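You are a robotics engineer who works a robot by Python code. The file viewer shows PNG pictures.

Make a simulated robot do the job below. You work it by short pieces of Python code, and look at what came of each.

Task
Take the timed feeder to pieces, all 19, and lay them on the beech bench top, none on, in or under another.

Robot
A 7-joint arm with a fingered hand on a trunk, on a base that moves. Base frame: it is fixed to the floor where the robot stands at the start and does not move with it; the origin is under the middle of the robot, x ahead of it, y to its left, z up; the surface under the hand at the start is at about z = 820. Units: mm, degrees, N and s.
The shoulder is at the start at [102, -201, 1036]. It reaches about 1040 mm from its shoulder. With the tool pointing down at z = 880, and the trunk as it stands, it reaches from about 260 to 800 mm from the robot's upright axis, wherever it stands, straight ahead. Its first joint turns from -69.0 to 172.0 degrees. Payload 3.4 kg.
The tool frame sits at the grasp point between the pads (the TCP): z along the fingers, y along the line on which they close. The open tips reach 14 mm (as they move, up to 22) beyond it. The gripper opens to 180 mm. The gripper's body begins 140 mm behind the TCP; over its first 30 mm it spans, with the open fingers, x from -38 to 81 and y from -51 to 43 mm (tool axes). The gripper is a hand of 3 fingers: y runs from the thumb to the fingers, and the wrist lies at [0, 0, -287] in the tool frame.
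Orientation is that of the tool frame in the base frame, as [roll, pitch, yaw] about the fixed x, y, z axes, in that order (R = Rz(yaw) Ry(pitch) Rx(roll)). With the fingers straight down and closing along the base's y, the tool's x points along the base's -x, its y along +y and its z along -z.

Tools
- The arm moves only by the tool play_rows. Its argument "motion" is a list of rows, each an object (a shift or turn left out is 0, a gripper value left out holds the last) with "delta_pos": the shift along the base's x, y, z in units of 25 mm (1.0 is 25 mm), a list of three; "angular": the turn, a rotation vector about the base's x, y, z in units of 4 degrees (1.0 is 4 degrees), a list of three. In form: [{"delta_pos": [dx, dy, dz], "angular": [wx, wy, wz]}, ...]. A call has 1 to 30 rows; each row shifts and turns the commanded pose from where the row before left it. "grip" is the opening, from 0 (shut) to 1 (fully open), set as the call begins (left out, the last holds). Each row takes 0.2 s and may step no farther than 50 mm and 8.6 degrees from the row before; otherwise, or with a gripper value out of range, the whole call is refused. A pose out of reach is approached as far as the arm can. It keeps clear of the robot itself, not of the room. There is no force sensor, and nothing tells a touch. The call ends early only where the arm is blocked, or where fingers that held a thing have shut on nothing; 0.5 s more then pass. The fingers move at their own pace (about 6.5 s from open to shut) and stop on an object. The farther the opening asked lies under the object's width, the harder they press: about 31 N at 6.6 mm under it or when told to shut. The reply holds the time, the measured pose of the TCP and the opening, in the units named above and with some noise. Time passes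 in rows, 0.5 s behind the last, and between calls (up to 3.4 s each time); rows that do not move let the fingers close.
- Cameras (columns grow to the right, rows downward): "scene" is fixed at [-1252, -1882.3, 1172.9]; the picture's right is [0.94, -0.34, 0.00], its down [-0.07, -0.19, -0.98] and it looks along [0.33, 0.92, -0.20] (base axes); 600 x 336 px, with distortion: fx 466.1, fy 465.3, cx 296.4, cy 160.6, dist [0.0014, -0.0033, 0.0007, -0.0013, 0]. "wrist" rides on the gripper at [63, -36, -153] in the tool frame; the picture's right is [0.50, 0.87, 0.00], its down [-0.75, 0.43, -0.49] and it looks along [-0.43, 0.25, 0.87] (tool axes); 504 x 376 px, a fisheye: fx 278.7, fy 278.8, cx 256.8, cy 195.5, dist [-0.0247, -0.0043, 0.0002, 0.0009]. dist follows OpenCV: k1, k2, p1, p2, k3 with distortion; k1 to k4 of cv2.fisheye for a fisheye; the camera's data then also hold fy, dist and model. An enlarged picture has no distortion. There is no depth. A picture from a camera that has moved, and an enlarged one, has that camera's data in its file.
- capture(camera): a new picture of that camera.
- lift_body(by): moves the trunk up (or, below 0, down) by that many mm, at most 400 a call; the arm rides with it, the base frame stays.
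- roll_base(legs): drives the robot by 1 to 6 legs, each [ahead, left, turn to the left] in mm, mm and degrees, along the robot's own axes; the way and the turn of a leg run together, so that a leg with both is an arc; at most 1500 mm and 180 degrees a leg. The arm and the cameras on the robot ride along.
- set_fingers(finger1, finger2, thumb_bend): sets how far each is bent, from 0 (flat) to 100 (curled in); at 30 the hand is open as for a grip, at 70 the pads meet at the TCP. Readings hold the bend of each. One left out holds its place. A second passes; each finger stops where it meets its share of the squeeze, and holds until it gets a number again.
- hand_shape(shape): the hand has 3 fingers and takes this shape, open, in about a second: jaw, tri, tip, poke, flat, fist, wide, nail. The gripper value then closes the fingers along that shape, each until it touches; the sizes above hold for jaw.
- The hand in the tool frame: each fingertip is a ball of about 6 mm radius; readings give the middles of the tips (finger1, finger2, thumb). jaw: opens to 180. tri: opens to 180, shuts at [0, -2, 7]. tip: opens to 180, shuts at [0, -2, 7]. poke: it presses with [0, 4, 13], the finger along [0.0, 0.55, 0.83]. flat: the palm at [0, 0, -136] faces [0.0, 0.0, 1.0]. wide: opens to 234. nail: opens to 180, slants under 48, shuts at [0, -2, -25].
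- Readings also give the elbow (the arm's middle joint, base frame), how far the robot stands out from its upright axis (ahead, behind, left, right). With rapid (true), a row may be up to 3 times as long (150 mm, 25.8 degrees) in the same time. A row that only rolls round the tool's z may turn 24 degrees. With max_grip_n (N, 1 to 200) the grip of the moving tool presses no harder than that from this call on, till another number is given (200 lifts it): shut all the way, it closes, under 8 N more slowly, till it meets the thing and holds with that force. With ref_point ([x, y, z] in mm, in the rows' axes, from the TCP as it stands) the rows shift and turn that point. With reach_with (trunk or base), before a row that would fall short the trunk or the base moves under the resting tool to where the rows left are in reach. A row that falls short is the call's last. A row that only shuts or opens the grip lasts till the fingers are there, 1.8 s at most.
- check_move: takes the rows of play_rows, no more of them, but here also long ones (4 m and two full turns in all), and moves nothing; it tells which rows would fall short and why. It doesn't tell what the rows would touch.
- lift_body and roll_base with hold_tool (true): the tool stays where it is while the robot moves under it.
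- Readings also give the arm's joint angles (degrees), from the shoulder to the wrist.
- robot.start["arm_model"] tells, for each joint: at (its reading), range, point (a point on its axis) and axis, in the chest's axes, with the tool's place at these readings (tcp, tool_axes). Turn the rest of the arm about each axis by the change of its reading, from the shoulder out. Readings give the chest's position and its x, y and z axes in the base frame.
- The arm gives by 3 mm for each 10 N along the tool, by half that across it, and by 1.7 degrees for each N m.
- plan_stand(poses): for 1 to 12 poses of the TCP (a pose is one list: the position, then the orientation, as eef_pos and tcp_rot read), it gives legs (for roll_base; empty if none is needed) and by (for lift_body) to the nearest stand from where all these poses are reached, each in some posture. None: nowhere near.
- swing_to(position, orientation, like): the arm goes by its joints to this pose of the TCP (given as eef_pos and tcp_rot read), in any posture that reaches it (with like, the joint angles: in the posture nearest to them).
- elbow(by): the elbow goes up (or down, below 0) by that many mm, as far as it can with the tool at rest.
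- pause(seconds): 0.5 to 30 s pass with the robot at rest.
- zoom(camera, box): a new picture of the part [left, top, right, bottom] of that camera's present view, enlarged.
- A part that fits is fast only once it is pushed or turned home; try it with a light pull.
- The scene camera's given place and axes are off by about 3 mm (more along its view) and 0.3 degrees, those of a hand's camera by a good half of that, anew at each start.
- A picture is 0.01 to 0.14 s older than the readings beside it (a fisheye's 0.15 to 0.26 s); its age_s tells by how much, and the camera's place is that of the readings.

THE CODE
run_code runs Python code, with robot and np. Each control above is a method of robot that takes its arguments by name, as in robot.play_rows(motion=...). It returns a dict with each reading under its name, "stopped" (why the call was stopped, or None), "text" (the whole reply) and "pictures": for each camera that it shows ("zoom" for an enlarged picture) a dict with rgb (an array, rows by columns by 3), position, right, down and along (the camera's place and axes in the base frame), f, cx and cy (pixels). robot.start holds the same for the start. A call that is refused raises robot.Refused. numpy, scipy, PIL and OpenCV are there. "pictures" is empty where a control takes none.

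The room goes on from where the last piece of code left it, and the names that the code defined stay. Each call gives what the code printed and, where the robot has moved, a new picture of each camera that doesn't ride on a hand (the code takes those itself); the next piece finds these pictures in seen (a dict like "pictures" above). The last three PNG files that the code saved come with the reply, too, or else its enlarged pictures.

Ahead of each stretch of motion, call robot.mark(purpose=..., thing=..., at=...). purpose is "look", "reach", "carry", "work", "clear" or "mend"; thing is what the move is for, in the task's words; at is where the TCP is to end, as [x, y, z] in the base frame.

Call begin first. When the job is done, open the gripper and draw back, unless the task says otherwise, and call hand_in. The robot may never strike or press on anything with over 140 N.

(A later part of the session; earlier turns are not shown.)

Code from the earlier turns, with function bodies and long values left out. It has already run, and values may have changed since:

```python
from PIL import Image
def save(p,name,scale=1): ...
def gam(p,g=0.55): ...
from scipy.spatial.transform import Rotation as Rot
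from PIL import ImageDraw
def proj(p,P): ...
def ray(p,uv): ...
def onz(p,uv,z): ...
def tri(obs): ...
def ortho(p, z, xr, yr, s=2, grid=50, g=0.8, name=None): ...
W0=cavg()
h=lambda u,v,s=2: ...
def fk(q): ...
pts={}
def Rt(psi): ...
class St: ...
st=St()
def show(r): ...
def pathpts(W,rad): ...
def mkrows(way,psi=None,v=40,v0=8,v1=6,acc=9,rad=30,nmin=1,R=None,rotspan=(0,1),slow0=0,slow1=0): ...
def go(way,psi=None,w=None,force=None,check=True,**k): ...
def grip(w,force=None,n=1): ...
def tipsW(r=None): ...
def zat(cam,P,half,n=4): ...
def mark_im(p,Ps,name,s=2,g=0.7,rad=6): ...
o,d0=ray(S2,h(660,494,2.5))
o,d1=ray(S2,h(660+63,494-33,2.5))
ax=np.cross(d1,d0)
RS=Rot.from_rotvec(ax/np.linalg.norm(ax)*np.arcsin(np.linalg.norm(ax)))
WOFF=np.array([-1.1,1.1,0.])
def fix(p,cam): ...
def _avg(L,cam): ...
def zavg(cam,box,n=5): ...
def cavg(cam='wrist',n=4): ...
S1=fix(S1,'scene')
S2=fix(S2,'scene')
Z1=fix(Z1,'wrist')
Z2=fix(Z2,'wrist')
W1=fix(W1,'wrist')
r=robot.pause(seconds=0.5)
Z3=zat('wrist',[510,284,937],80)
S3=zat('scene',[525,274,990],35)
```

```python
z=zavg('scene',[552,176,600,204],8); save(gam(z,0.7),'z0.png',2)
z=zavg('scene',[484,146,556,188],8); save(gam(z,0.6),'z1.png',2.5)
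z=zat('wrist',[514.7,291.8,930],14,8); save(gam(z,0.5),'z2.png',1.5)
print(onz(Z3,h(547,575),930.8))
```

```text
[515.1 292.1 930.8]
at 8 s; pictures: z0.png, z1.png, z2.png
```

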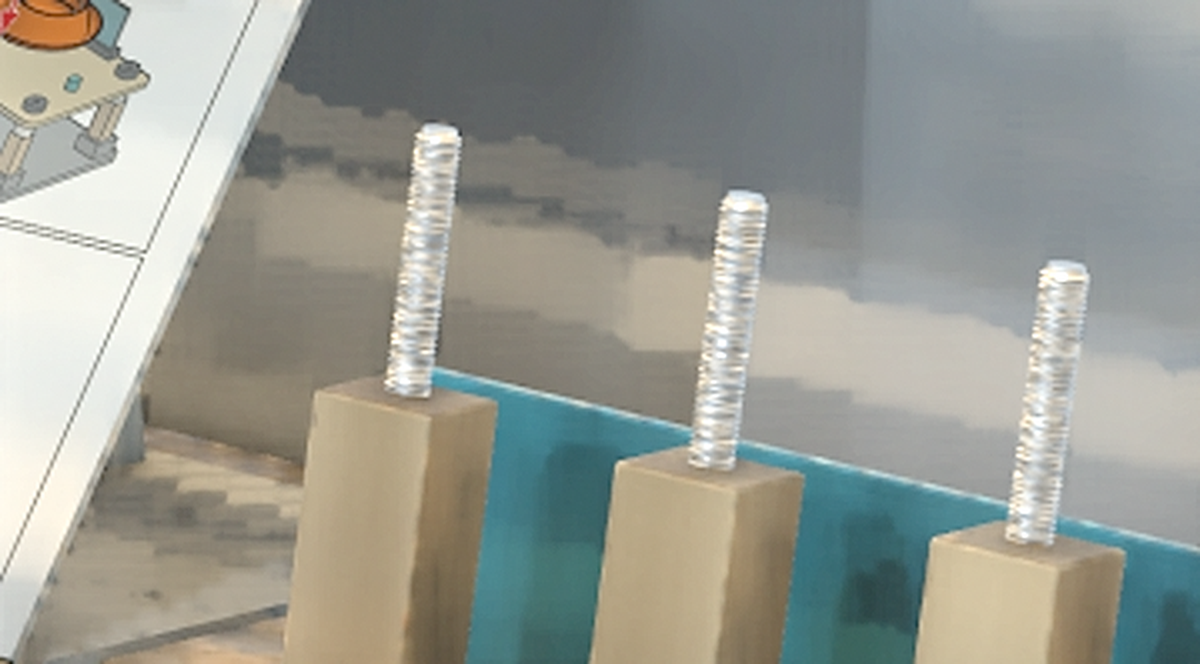

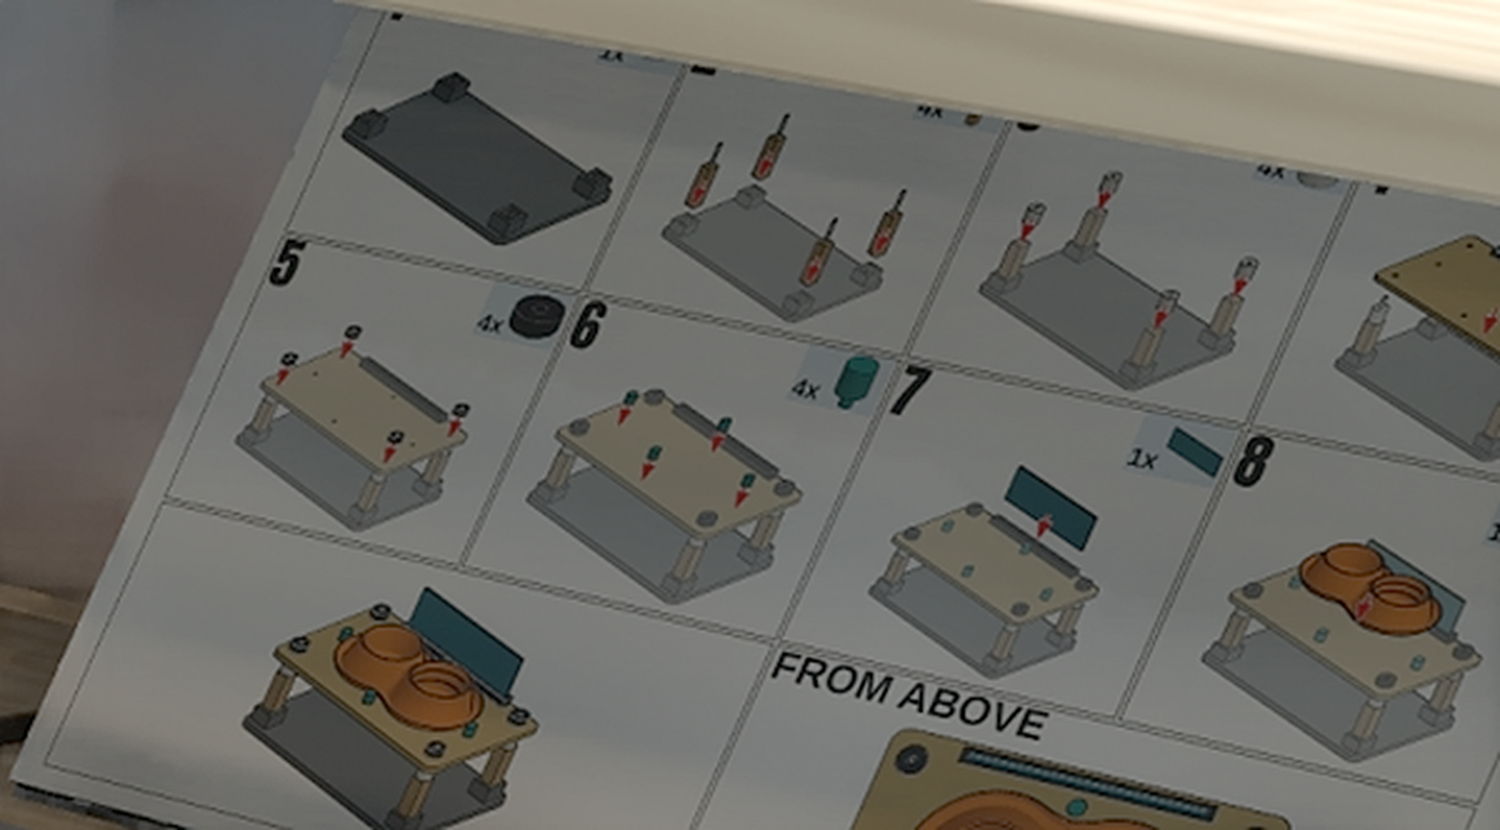

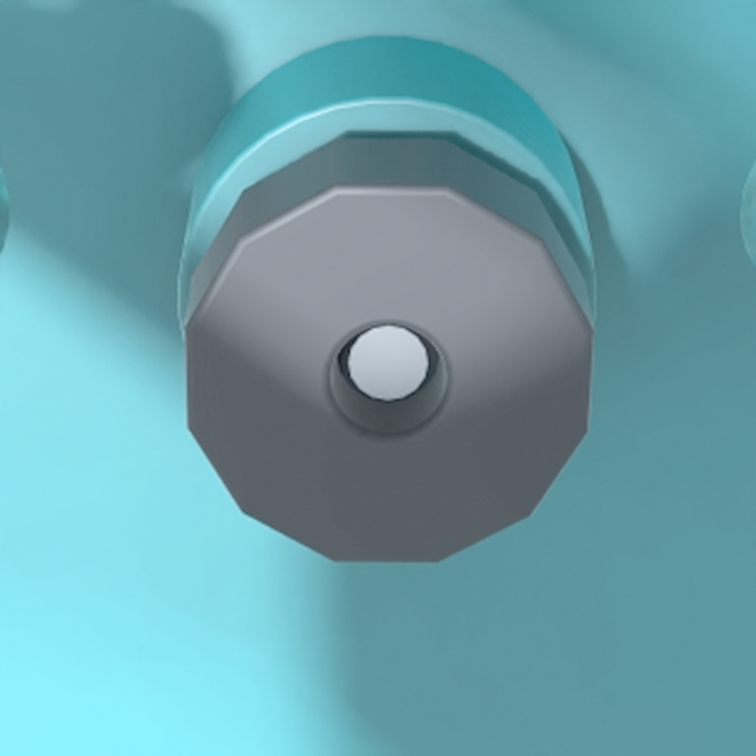

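```python
st.P=np.array([507.4,285.8,978.0])
C=np.array([515.0,292.0])
robot.mark(purpose='reach',thing='thumb nut of the timed feeder',at=[515,292,933])
r=go([[C[0],C[1],958],[C[0],C[1],933]],psi=-148,w=42,rad=10,rotspan=(0,0.95))
Z4=zat('wrist',[515,292,931],60); mark_im(Z4,list(tipsW())+[[515,292,930.8]],'z0.png',1.5)
S4=zat('scene',[525,274,935],25); mark_im(S4,list(tipsW())+[[515,292,930.8]],'z1.png',2)
```

```text
t 14.2 pos [514.8, 292.2, 932.2] cmd [515. 292. 933.] rot [-179.9, 0.2, 31.8] w 44.2 tips [[23.9, 14.0, 7.4], [-24.0, 13.7, 6.9], [0.4, -27.7, 7.3]] q [151.8, 31.2, -112.4, 115.6, 126.5, -78.8, 141.7]
at 14 s; pictures: scene, z0.png, z1.png
```

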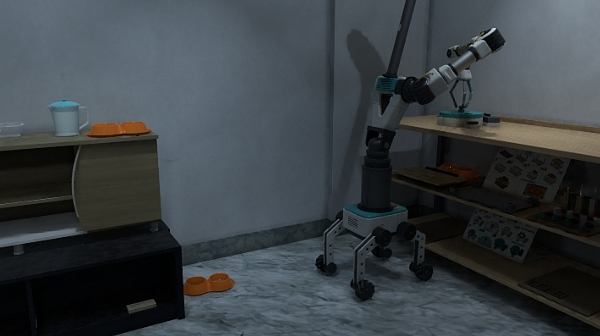

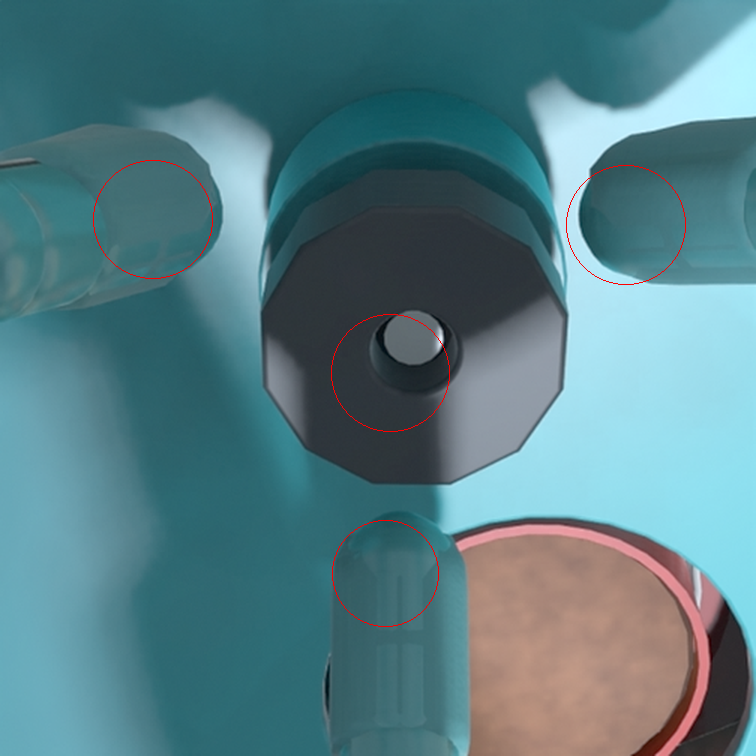

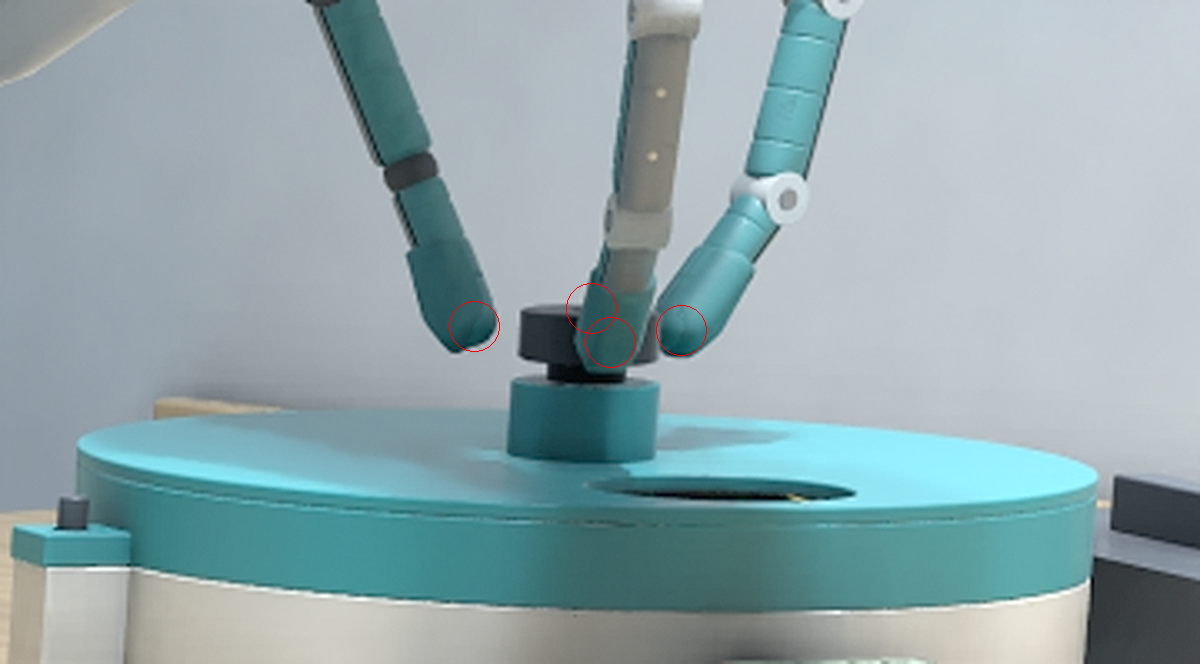

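```python
def RR(r=None): return Rot.from_euler('xyz',(r or st.r)['tcp_rot'],degrees=True)
raw=robot.capture(camera='wrist'); print(raw.keys()); raw=raw['pictures']['wrist']
np.set_printoptions(precision=4,suppress=True)
for p_,r_ in [(raw,st.r),(W0,robot.start)]:
    Ri=RR(r_).inv(); print(Ri.apply(p_['position']-np.array(r_['eef_pos'])),[Ri.apply(p_[k]) for k in('right','down','along')])
Ri=RR().inv(); print(Ri.apply(Z4['position']-np.array(st.r['eef_pos'])), Z4['f'],Z4['cx'],Z4['cy'])
Ri=Rot.from_euler('xyz',[-179.9,0,-178],degrees=True).inv(); print(Ri.apply(Z3['position']-np.array([507.4, 285.8, 978.0])),[Ri.apply(Z3[k]) for k in('right','down','along')],Z3['f'],Z3['cx'],Z3['cy'])
np.set_printoptions(precision=1,suppress=True)
print(onz(Z4,h(416,351,1.5),930.8), tipsW())
```

```text
dict_keys(['stopped', 'text', 'taken', 'pictures'])
[  63.952   -36.5288 -153.5606] [array([ 0.5023,  0.8647, -0.0006]), array([-0.7525,  0.4368, -0.493 ]), array([-0.4261,  0.2481,  0.8701])]
[  62.1     -37.3677 -153.335 ] [array([ 0.5001,  0.866 , -0.0038]), array([-0.7539,  0.4331, -0.494 ]), array([-0.4262,  0.2499,  0.8695])]
[  62.5718  -36.9995 -154.1024] 1116.5 255.3 335.7
[  60.2232  -37.0101 -152.4768] [array([0.5004, 0.8658, 0.0004]), array([-0.7543,  0.4361, -0.4909]), array([-0.4252,  0.2453,  0.8712])] 789.2 261.2 390.0
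[518.4 293.  930.8] [[542.5 292.9 924.7]
 [501.6 267.9 925.4]
 [500.5 316.  924.9]]
at 14 s; pictures: none, as the robot has not moved
```

```python
from scipy.optimize import least_squares
CR=np.array([0.5,0.866,0.]); CA=np.array([-0.4262,0.2470,0.8702]); CA-=CR*(CA@CR); CA/=np.linalg.norm(CA); CD=np.cross(CA,CR)
def toolcam(p,m):
    q=dict(p); q.update(position=np.array(m),right=CR,down=CD,along=CA); return q
def ideal(rad,z): return np.array([[rad*.866,rad*.5,z],[-rad*.866,rad*.5,z],[0,-rad,z]])
def res(m):
    a=proj(toolcam(Z3,m),ideal(32.5,8.0))-np.array([h(808,487),h(540,872),h(272,487)])
    b=proj(toolcam(Z4,m),ideal(27.7,7.3))-np.array([h(644,214,1.5),h(400,568,1.5),h(158,212,1.5)])
    return np.r_[a.ravel()/4.6,b.ravel()/6.5,(m-np.array([63,-36.5,-153.3]))*0.2]
s_=least_squares(res,[63,-36,-153]); CM=s_.x; print(CM,s_.fun)
def pose():
    return 0.5*(np.array(st.r['eef_pos'])+st.P), Rot.concatenate([RR(),st.R]).mean()
_fix0=fix
def fix(p,cam):
    if cam=='scene': return _fix0(p,cam)
    P,R=pose(); q=dict(p); q.update(position=P+R.apply(CM),right=R.apply(CR),down=R.apply(CD),along=R.apply(CA)); return q
Z4=fix(Z4,'wrist')
R_=Rt(2); Z3.update(position=np.array([507.4,285.8,978.0])+R_.apply(CM),right=R_.apply(CR),down=R_.apply(CD),along=R_.apply(CA))
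print(tri([(Z4,h(416,351,1.5)),(Z3,h(547,575))]))
for z in (929,930,931,932,933): print(onz(Z4,h(416,351,1.5),z),onz(Z3,h(547,575),z), np.linalg.norm(onz(Z4,h(264,350,1.5),z)-onz(Z4,h(566,352,1.5),z)),np.linalg.norm(onz(Z3,h(435,577),z)-onz(Z3,h(661,577),z)))
```

```text
[  60.6  -37.1 -152.3] [-0.1 -0.3 -0.2  0.1  0.2 -0.3 -0.2  0.1 -0.   0.1  0.3  0.3 -0.5 -0.1
  0.2]
(array([516.1, 292.4, 928.9]), [0.6, 0.6])
[516.5 292.  929. ] [515.6 292.7 929. ] 30.71722476023079 30.86593091195376
[516.7 292.4 930. ] [515.3 292.4 930. ] 30.520091996274918 30.712593060124146
[516.9 292.8 931. ] [515.  292.2 931. ] 30.322959232319047 30.559255208294555
[517.1 293.2 932. ] [514.6 292.  932. ] 30.125826468363176 30.405917356465018
[517.3 293.6 933. ] [514.3 291.8 933. ] 29.928693704407333 30.25257950463544
at 14 s; pictures: none, as the robot has not moved
```

```python
C=np.array([516.3,292.5])
r=go([[C[0],C[1],933]],w=0,force=20,nmin=5)
def spin(deg,dz=0,step=20,w=None):
    n=int(np.ceil(abs(deg)/step))
    kw={} if w is None else {'grip':w/180}
    r=robot.play_rows(motion=[{'delta_pos':[0,0,dz/n/25],'angular':[0,0,deg/n/4]}]*n,**kw); st.r=r
    if r['stopped']: print(r['text']); raise RuntimeError('stopped')
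    st.P=st.P+[0,0,dz]; st.R=Rot.from_euler('z',deg,degrees=True)*st.R; show(r); return r
Sa=zat('scene',[525,274,935],14); 
robot.mark(purpose='work',thing='thumb nut of the timed feeder',at=[516,292,934])
r=spin(120,0.5,8)
Sb=zat('scene',[525,274,935],14)
save(gam({'rgb':np.vstack([Sa['rgb'],Sb['rgb']])},0.7),'z1.png',1.5)
Z5=zat('wrist',[515,292,931],60); mark_im(Z5,list(tipsW())+[[*C,930.8]],'z0.png',1.5)
```

```text
t 16.3 pos [515.9, 292.5, 930.9] cmd [516.3 292.5 933. ] rot [-179.9, 0.2, 31.9] w 28.9 tips [[17.2, 10.4, 8.0], [-16.5, 8.5, 7.1], [0.5, -17.4, 5.9]] q [151.7, 31.2, -112.5, 115.6, 126.3, -78.8, 141.6] 
t 20.0 pos [516.4, 293.2, 930.8] cmd [516.3 292.5 933.5] rot [-179.6, -0.1, 152.3] w 29.1 tips [[16.6, 9.5, 5.3], [-15.3, 9.3, 5.8], [0.5, -17.4, 5.9]] q [136.1, 35.5, -94.9, 116.2, 117.6, -91.2, 28.3]
at 20 s; pictures: scene, z1.png, z0.png
```

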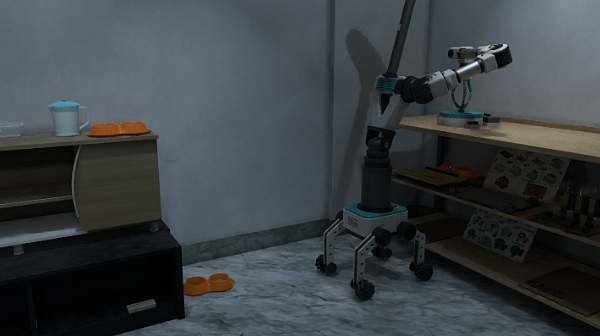

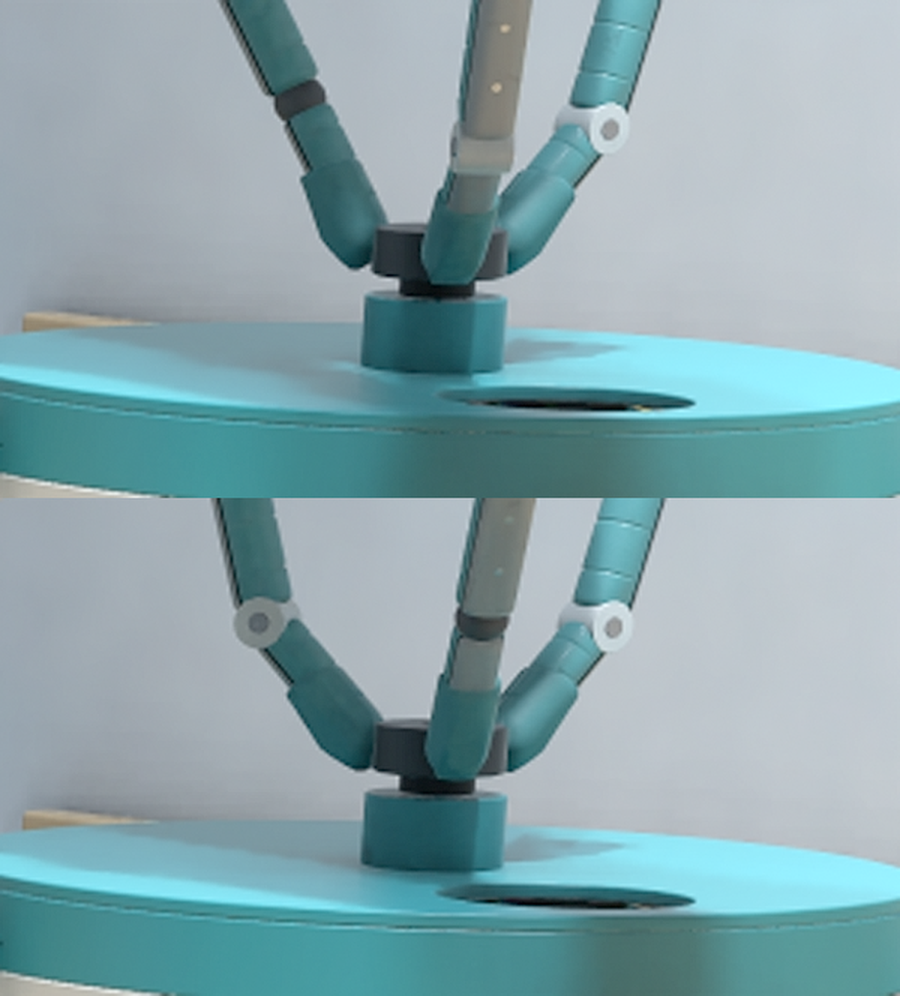

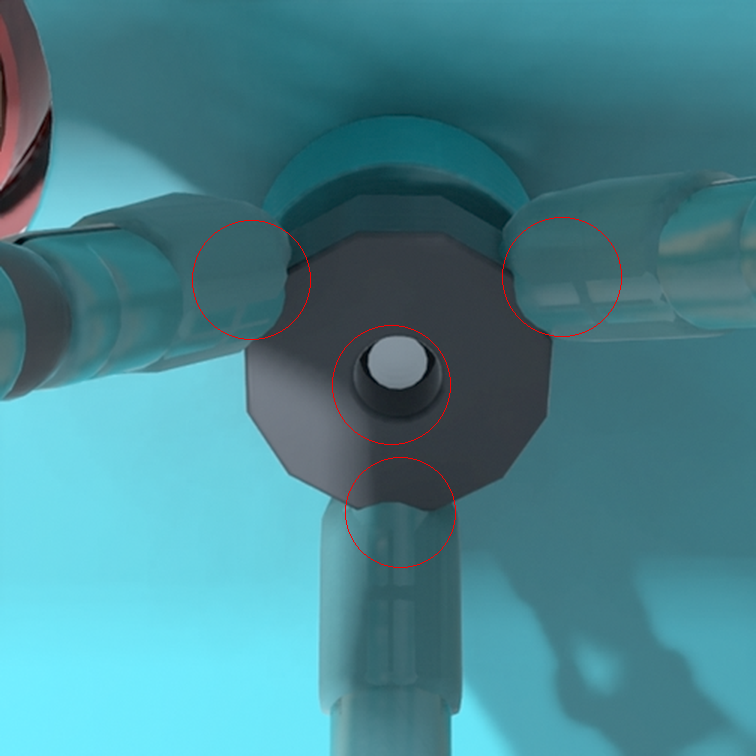

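```python
print(robot.check_move(motion=[{'angular':[0,0,5]}]*9)['text'])
r=spin(180,0.3,18)
Sc=zat('scene',[525,274,935],14)
save(gam({'rgb':np.hstack([x['rgb'][100:270,210:380] for x in (Sa,Sb,Sc)])},0.7),'z1.png',3)
Z5=zat('wrist',[515,292,931],60); mark_im(Z5,[],'z0.png',1.5)
```

```text
every row is in reach
fingertips at the last pose, as now bent (base frame): [[528.0, 278.0, 926.0], [499.0, 293.0, 926.0], [525.0, 309.0, 926.0]]
t 22.7 pos [516.2, 292.4, 931.7] cmd [516.3 292.5 933.8] rot [-179.9, 0.0, -28.0] w 29.8 tips [[16.0, 8.9, 5.5], [-17.2, 8.9, 6.1], [0.5, -17.4, 5.9]] q [121.5, 35.8, -77.1, 117.1, 111.2, -103.2, -146.1]
at 23 s; pictures: scene, z1.png, z0.png
```

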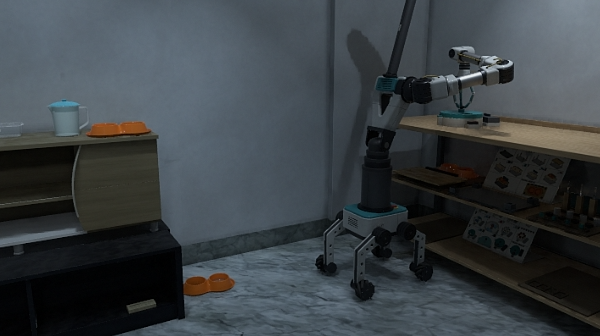

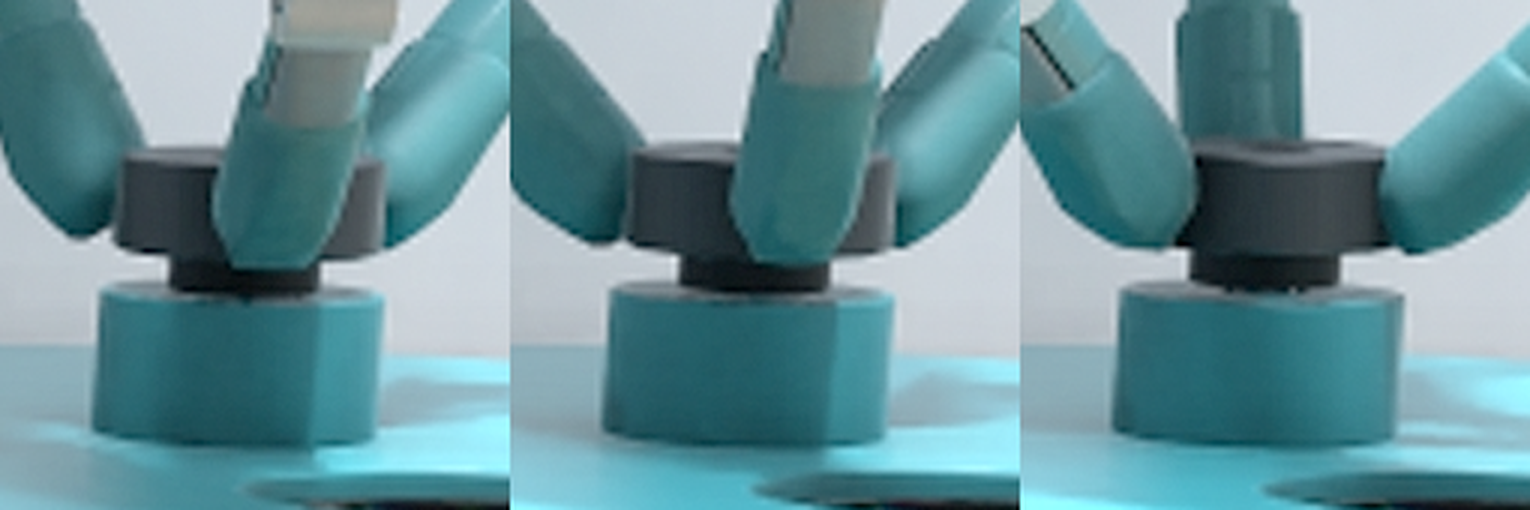

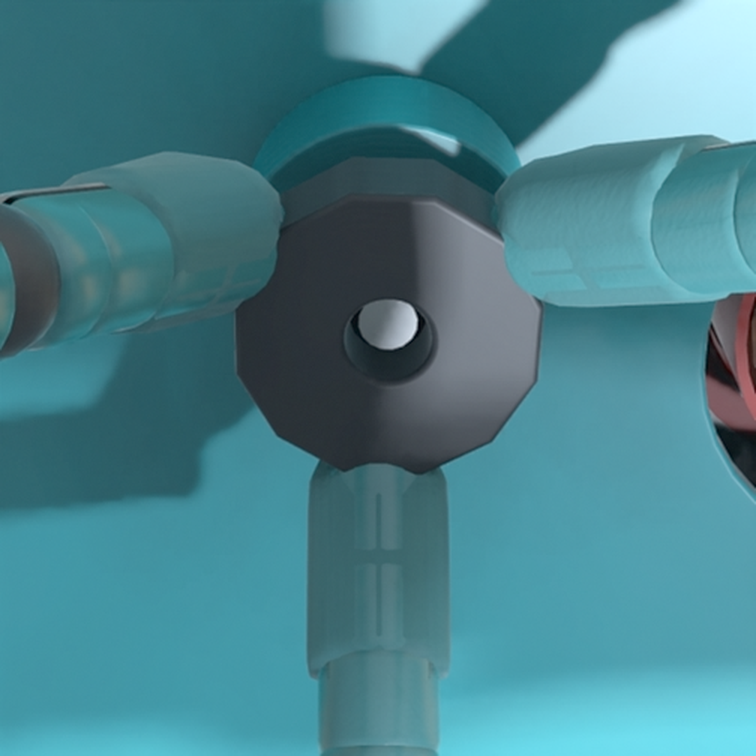

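```python
mont=[Sa,Sc]
def stroke(back,fwd):
    grip(42)
    spin(-back,0,23.6)
    grip(0,20)
    r=spin(fwd,fwd/360*1.25,22)
    mont.append(zat('scene',[525,274,935],14,2))
    d=r['eef_pos'][2]-st.P[2]; print('dz',d); return d
d=stroke(300,315)
if d<-1: d=stroke(330,330)
save(gam({'rgb':np.hstack([x['rgb'][90:270,225:365] for x in mont[-4:]])},0.7),'z1.png',3)
Z5=zat('wrist',[515,292,931],60); mark_im(Z5,[],'z0.png',1.5)
```

```text
t 23.9 pos [516.2, 291.7, 933.3] cmd [516.3 292.5 933.8] rot [-179.9, 0.1, -28.0] w 41.3 tips [[22.6, 13.3, 7.9], [-24.3, 13.7, 6.7], [0.0, -27.3, 7.0]] q [121.5, 35.8, -77.1, 116.9, 111.3, -103.3, -146.2] 
t 27.2 pos [518.0, 293.5, 930.6] cmd [516.3 292.5 933.8] rot [-179.8, 0.1, 32.0] w 40.5 tips [[22.6, 13.3, 7.9], [-23.3, 13.5, 7.6], [0.0, -27.3, 7.0]] q [153.1, 30.3, -114.6, 115.3, 127.5, -77.1, 140.5] 
t 28.4 pos [517.9, 294.0, 930.2] cmd [516.3 292.5 933.8] rot [-179.9, 0.1, 32.0] w 27.2 tips [[16.4, 8.5, 6.7], [-18.1, 9.3, 7.5], [-0.6, -17.3, 5.8]] q [153.0, 30.2, -114.6, 115.2, 127.4, -77.1, 140.4] 
t 32.1 pos [517.3, 293.9, 932.0] cmd [516.3 292.5 934.9] rot [-179.7, 0.3, -13.1] w 27.0 tips [[16.4, 8.5, 6.7], [-17.3, 8.8, 6.9], [-0.6, -17.3, 5.8]] q [121.5, 35.7, -77.0, 116.9, 111.3, -103.3, -161.0] 
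dz -2.8937499999999545
t 33.2 pos [516.8, 293.0, 931.7] cmd [516.3 292.5 934.9] rot [-179.8, 0.4, -13.0] w 41.0 tips [[22.9, 14.2, 8.7], [-24.5, 12.9, 8.1], [0.0, -27.3, 7.4]] q [121.5, 35.7, -77.0, 116.8, 111.4, -103.3, -161.2] 
t 36.7 pos [517.9, 293.3, 932.9] cmd [516.3 292.5 934.9] rot [-179.8, 0.2, 16.9] w 40.9 tips [[23.5, 14.1, 7.8], [-24.5, 12.9, 8.1], [0.0, -27.3, 7.4]] q [154.8, 29.7, -116.0, 115.0, 128.8, -76.4, 154.5] 
t 37.9 pos [518.0, 293.3, 932.4] cmd [516.3 292.5 934.9] rot [-179.8, 0.2, 16.9] w 26.1 tips [[15.9, 8.9, 8.1], [-17.2, 10.1, 6.7], [0.1, -18.1, 7.0]] q [154.8, 29.7, -116.0, 115.0, 128.8, -76.4, 154.6] 
t 41.6 pos [516.8, 294.7, 933.1] cmd [516.3 292.5 936. ] rot [179.9, 0.0, -12.9] w 26.5 tips [[15.9, 8.9, 8.1], [-17.2, 10.1, 6.7], [0.8, -17.7, 6.1]] q [120.2, 35.3, -75.5, 116.8, 110.8, -104.6, -160.7] 
dz -2.939583333333303
at 42 s; pictures: scene, z1.png, z0.png
```

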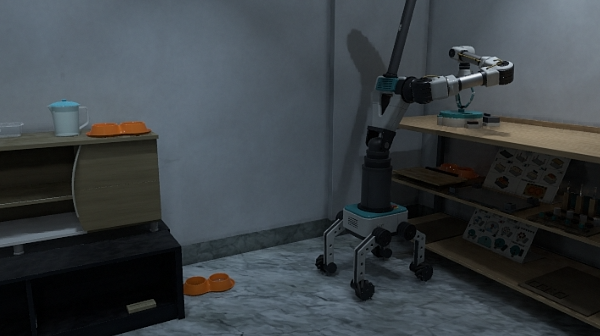

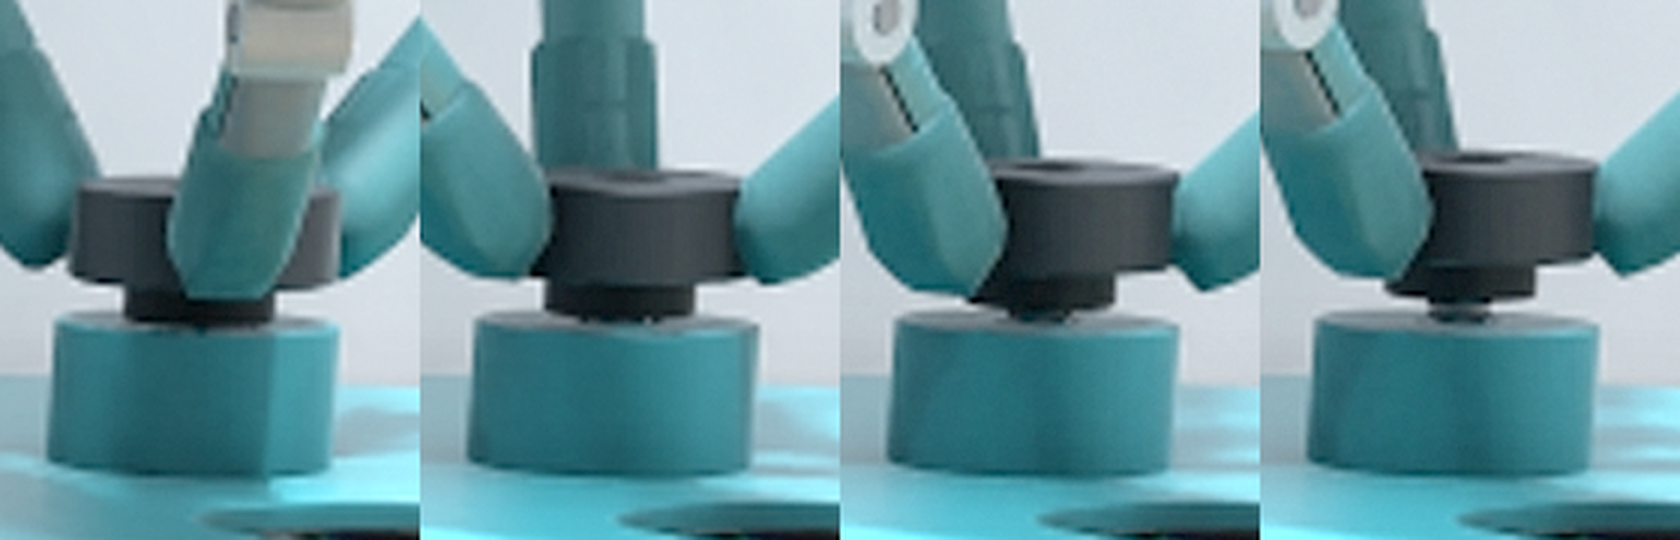

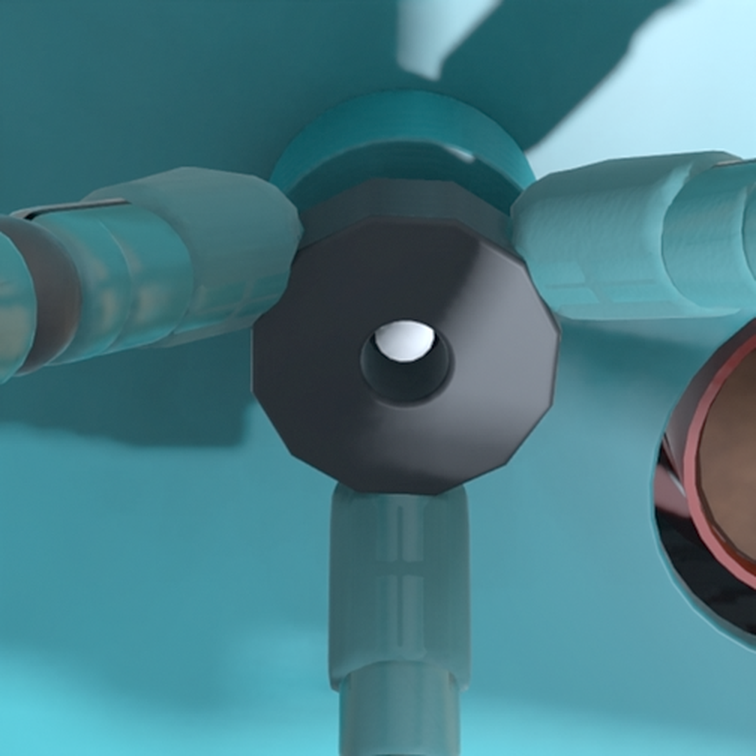

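```python
def nuth(S):
    col=S['rgb'][100:190,318:324].mean((1,2)); bg=np.median(col[:5]); 
    i=np.argmax(col<bg*0.72); t=(col[i-1]-bg*0.72)/(col[i-1]-col[i]); v=100+i-1+t
    return v
v0=nuth(Sc)+1.0*2.97
print([round((v0-nuth(x))/2.97,2) for x in mont[1:]])
st.P=st.P+[0.8,0.8,-2.3]
def stroke2(hgt):
    grip(42)
    zt=932.3+hgt
    r=spin(-330,float(np.clip(zt-st.P[2],-3,3)),23.6)
    st.P[2]+=0.5*(r['eef_pos'][2]-st.P[2])
    grip(0,20)
    r=spin(330,3.0,22)
    mont.append(zat('scene',[525,274,935],14,3))
    return (v0-nuth(mont[-1]))/2.97
hg=(v0-nuth(mont[-1]))/2.97
for i in range(2):
    h2=stroke2(hg); print('height',h2,'rise',h2-hg); ok=0.6<h2-hg<1.7; hg=h2
    if not ok: break
save(gam({'rgb':np.hstack([x['rgb'][90:270,225:365] for x in mont[-4:]])},0.7),'z1.png',3)
Z5=zat('wrist',[515,292,931],60); mark_im(Z5,[],'z0.png',1.5)
```

```text
[np.float64(1.0), np.float64(1.83), np.float64(2.95)]
t 42.8 pos [516.0, 294.0, 934.0] cmd [517.1 293.3 933.7] rot [180.0, 0.0, -12.9] w 42.7 tips [[23.5, 14.0, 7.3], [-24.5, 13.9, 8.0], [-0.7, -27.5, 7.0]] q [120.3, 35.2, -75.5, 116.7, 110.9, -104.6, -160.8] 
t 46.3 pos [516.8, 292.3, 933.4] cmd [517.1 293.3 935.3] rot [-179.8, 0.0, 16.9] w 43.2 tips [[23.5, 14.0, 7.3], [-24.5, 13.9, 8.0], [-0.7, -27.5, 7.0]] q [153.9, 30.3, -115.0, 115.2, 128.1, -77.0, 155.0] 
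t 47.8 pos [516.5, 292.6, 933.3] cmd [517.1 293.3 934.3] rot [-179.8, 0.1, 16.9] w 27.6 tips [[15.4, 10.3, 7.1], [-16.8, 10.1, 7.5], [-0.1, -18.1, 7.2]] q [153.9, 30.3, -115.0, 115.2, 128.1, -77.0, 155.0] 
t 51.5 pos [518.0, 293.2, 938.4] cmd [517.1 293.3 937.3] rot [179.9, 0.3, -13.1] w 27.2 tips [[15.4, 10.3, 7.1], [-15.8, 9.8, 7.0], [0.3, -17.6, 6.0]] q [119.2, 35.0, -73.8, 116.2, 110.8, -106.0, -160.4] 
height 6.7307203293379105 rise 3.7796416603441014
at 51 s; pictures: scene, z1.png, z0.png
```

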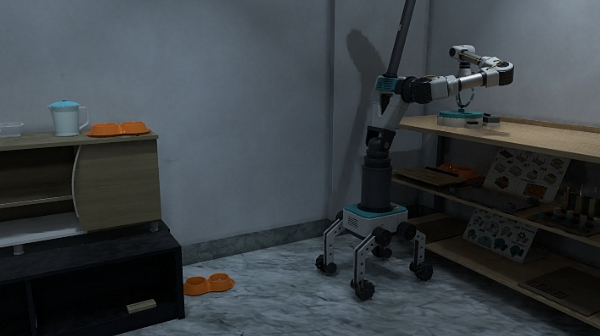

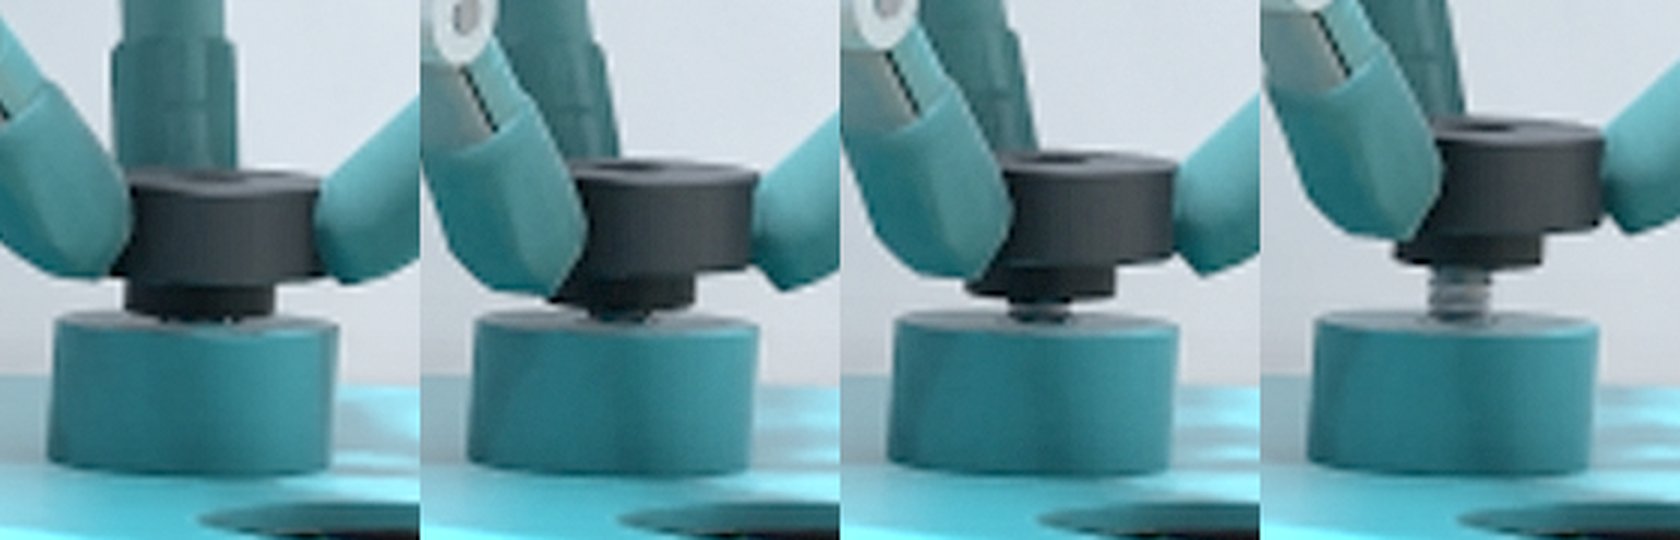

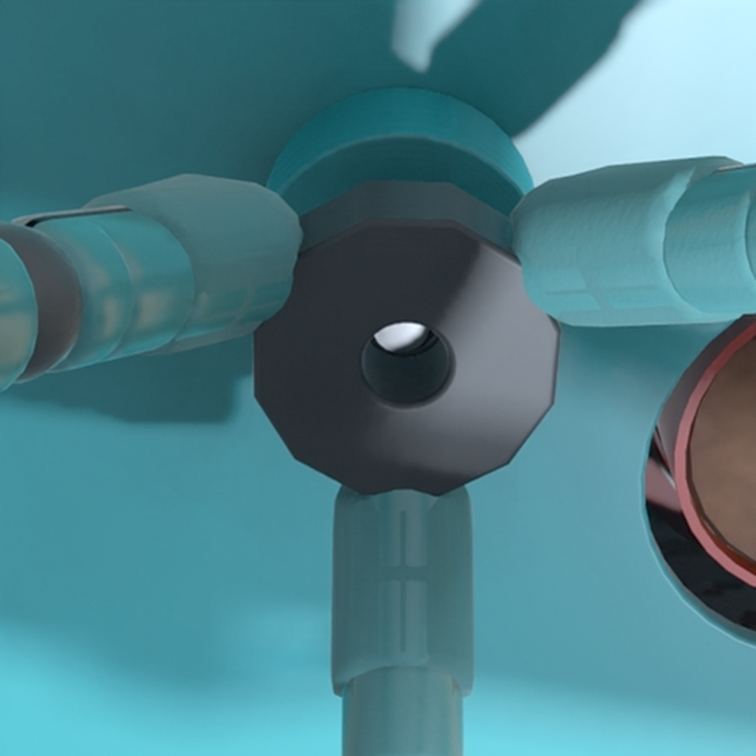

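```python
C=np.array([516.6,292.8])
def zfromS(S,uv,xy):
    o,d=ray(S,uv); t=((np.array(xy)-o[:2])@d[:2])/(d[:2]@d[:2]); return o+d*t
dv=C-S1['position'][:2]; dv/=np.linalg.norm(dv)
print('tub bottom',zfromS(S1,h(572,601,2.5),C-115*dv),'tub top',zfromS(S1,h(576,430,2.5),C-115*dv),'lid top',zfromS(S1,h(578,343,2.5),C-115*dv),'hub top',zfromS(S1,h(580,239,2.5),C),'nut top',zfromS(S1,h(586,179,2.5),C))
st.P=st.P+[0.4,0,0.5]
robot.mark(purpose='carry',thing='thumb nut of the timed feeder',at=[370,130,837])
r=go([st.P+[0,0,22]],v=6,v0=3,v1=6)
S=zat('scene',[525,274,935],20); save(gam(S,0.7),'z1.png',1.5)
```

```text
tub bottom [446.8 201.3 823.5] tub top [445.1 202.7 871.1] lid top [444.3 203.4 895.2] hub top [515.7 293.6 913.3] nut top [516.  293.3 930.5]
t 52.7 pos [516.7, 291.8, 960.8] cmd [517.5 293.3 959.8] rot [180.0, 0.2, -13.2] w 27.1 tips [[15.4, 10.3, 7.1], [-15.8, 9.8, 7.0], [0.3, -17.6, 6.0]] q [121.7, 34.5, -73.3, 114.4, 113.1, -107.2, -160.6]
at 53 s; pictures: scene, z1.png
```

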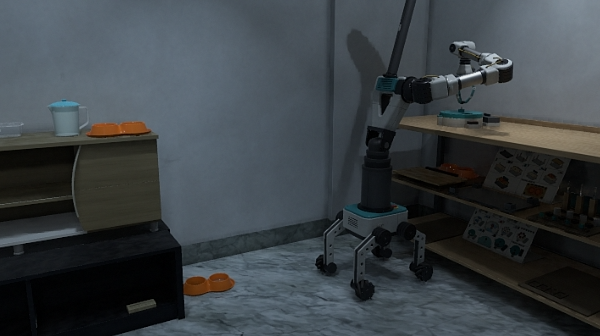

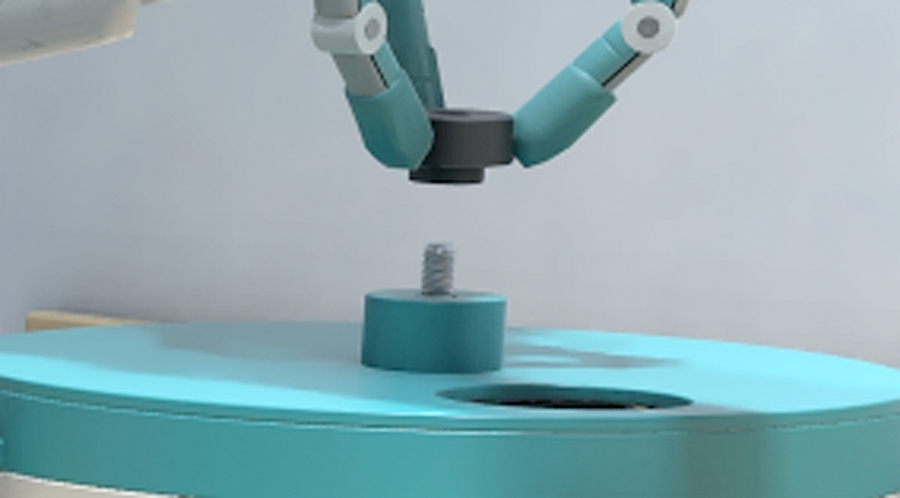

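```python
print(zfromS(S,h(447,181,1.5),C),zfromS(S,h(447,113,1.5),C),zfromS(S,h(439,243,1.5),C))
r=go([[470,235,975],[375,115,950],[375,115,840]],psi=80,rad=50,slow1=8,v1=4,rotspan=(0,0.85))
S=zat('scene',[385,110,850],20); mark_im(S,list(tipsW()),'z1.png',2)
Z=zat('wrist',st.P,80); mark_im(Z,[],'z0.png',1.5)
```

```text
[516.4 292.9 942. ] [515.5 293.7 959. ] [515.8 293.5 926.4]
Traceback (most recent call last):
  File "code23", line 2, in <module>
    r=go([[470,235,975],[375,115,950],[375,115,840]],psi=80,rad=50,slow1=8,v1=4,rotspan=(0,0.85))
  File "code11", line 38, in go
    if not t.startswith('every row is in reach'): raise RuntimeError(t)
                                                  ^^^^^^^^^^^^^^^^^^^^^
RuntimeError: would fall short: row 11, 12, 13, 14, 15, 16, 18 (row 11: joint 4 at its end (1 is at the shoulder); short by 12.0 mm and 4.0 degrees; another posture of the arm reaches the last pose; with reach_with the robot looks for a place from which the rows are in reach)
fingertips at the last pose, as now bent (base frame): [[362.0, 101.0, 834.0], [367.0, 133.0, 834.0], [392.0, 112.0, 835.0]]
at 53 s; pictures: scene
```

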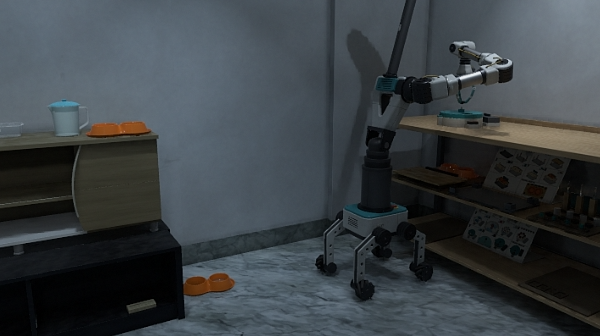

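```python
def can(way,psi=None,**k):
    rows,P1,R1=mkrows(way,psi,**k); m=int(np.ceil(len(rows)/30))
    rr=[{'delta_pos':list(np.sum([x['delta_pos'] for x in rows[i:i+m]],0)),'angular':list(np.sum([x['angular'] for x in rows[i:i+m]],0))} for i in range(0,len(rows),m)]
    return robot.check_move(motion=rr)['text']
import time; t0=time.time()
ys=list(range(700,-501,-100)); print('    ',' '.join('%4d'%y for y in ys))
for x in range(800,300,-80):
    print(x,' ',' '.join('  ok' if can([[x,y,960],[x,y,840]],60).startswith('every') else '   .' for y in ys))
print(time.time()-t0)
```

```text
700  600  500  400  300  200  100    0 -100 -200 -300 -400 -500
800      .    .    .    .   ok   ok   ok   ok   ok    .    .    .    .
720      .    .    .   ok   ok   ok   ok   ok   ok   ok   ok    .    .
640      .    .   ok   ok   ok   ok   ok   ok   ok   ok   ok    .    .
560      .   ok   ok   ok   ok   ok   ok   ok   ok   ok   ok    .    .
480      .   ok   ok   ok   ok   ok   ok   ok   ok    .    .    .    .
400      .   ok   ok   ok   ok    .    .    .    .    .    .    .    .
320      .   ok   ok   ok    .    .    .    .    .    .    .    .    .
32.9742648601532
at 53 s; pictures: scene
```

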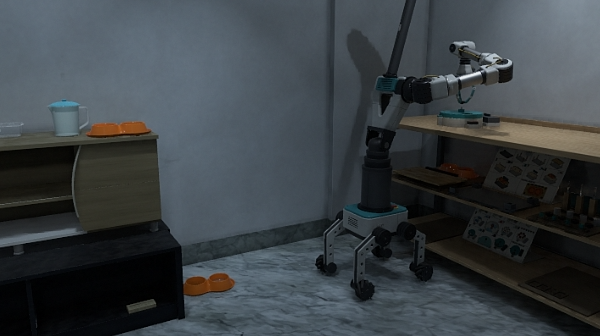

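```python
robot.mark(purpose='carry',thing='thumb nut of the timed feeder',at=[345,435,840])
r=go([[345,435,965],[345,435,840]],psi=90,rad=55,slow1=6,v1=4,rotspan=(0,0.85))
S=zat('scene',[355,430,850],20); mark_im(S,list(tipsW()),'z1.png',2)
Z=zat('wrist',st.P,80); mark_im(Z,[],'z0.png',1.5)
```

```text
t 56.9 pos [345.3, 434.9, 841.4] cmd [345. 435. 840.] rot [-179.9, 0.0, -89.8] w 27.0 tips [[16.4, 9.1, 7.2], [-17.0, 9.5, 6.8], [0.3, -17.6, 6.0]] q [130.1, 13.0, -91.8, 128.7, 110.6, -78.7, -56.1]
at 57 s; pictures: scene, z1.png, z0.png
```

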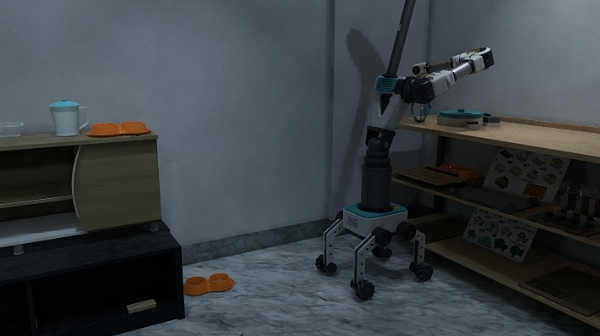

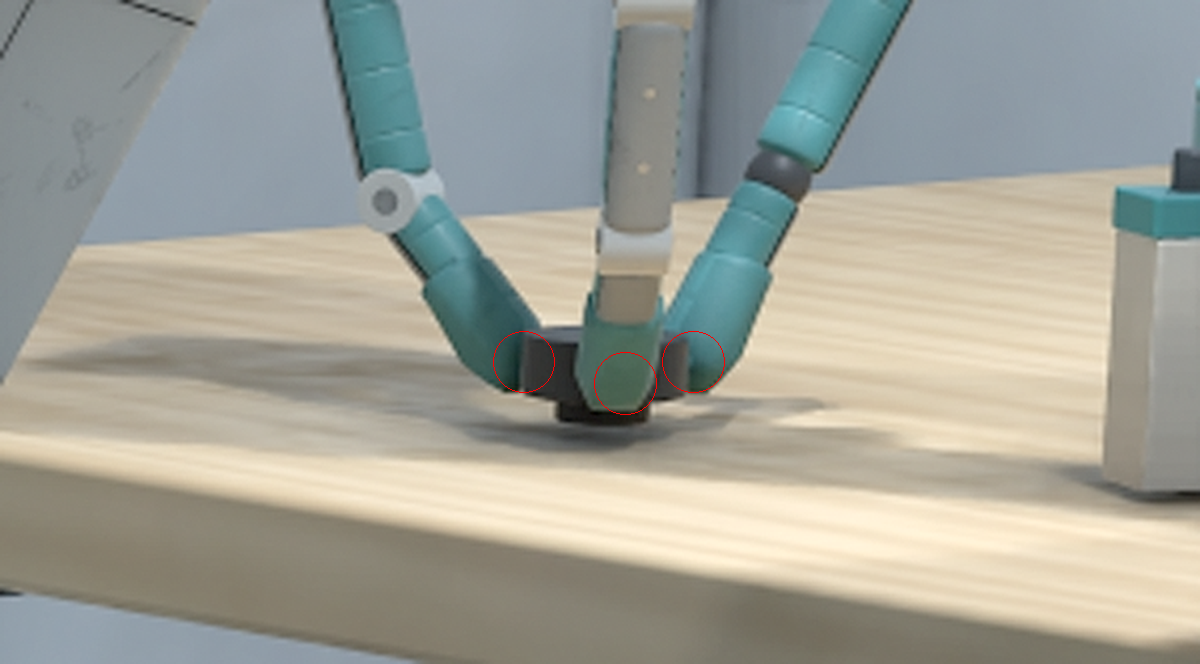

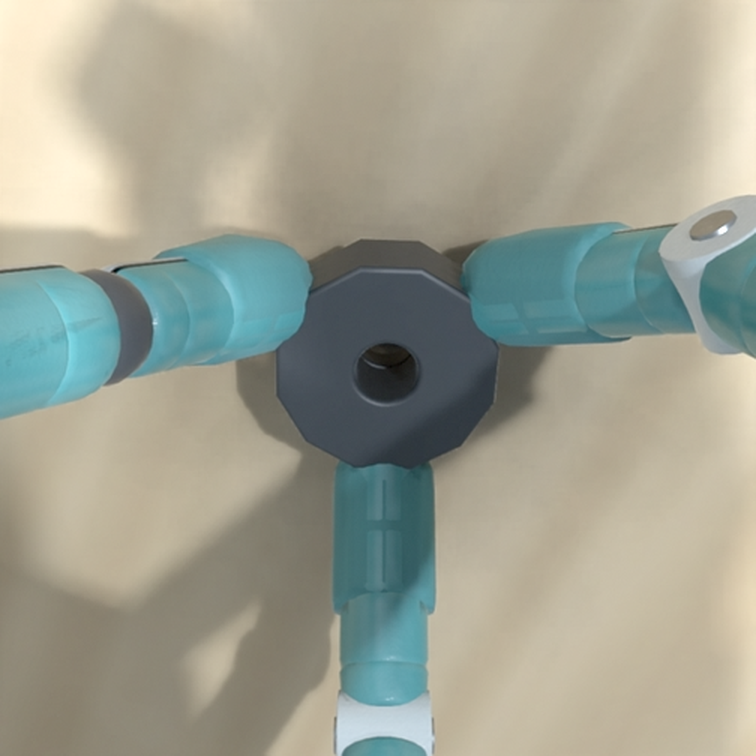

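```python
r=go([st.P+[0,0,-2]],w=50,nmin=4)
S=zat('scene',[355,430,850],20); mark_im(S,list(tipsW()),'z2.png',2); Sn=S
robot.mark(purpose='reach',thing='lid of the timed feeder',at=[*C,913])
r=go([[345,435,960],[*C,965],[*C,913]],psi=20,rad=35,slow0=12,slow1=8,v0=8,v1=6,rotspan=(0.1,0.85))
S=zat('scene',[525,274,915],20); mark_im(S,list(tipsW()),'z1.png',2)
Z=zat('wrist',st.P,70); mark_im(Z,[[*C,926.4]],'z0.png',1.5,rad=4)
```

```text
t 59.1 pos [345.1, 435.7, 839.9] cmd [345. 435. 838.] rot [-179.9, 0.0, -89.8] w 50.4 tips [[26.2, 16.1, 6.7], [-26.8, 15.1, 7.6], [0.3, -30.7, 6.3]] q [129.9, 12.8, -92.0, 128.7, 110.2, -78.6, -56.0] 
t 63.0 pos [515.7, 293.8, 914.9] cmd [516.6 292.8 913. ] rot [179.9, -0.1, -159.7] w 50.4 tips [[26.2, 16.1, 6.7], [-26.8, 15.1, 7.6], [0.3, -30.7, 6.3]] q [140.4, 34.9, -101.5, 117.7, 118.4, -85.5, -20.8]
at 63 s; pictures: scene, z2.png, z1.png, z0.png
```

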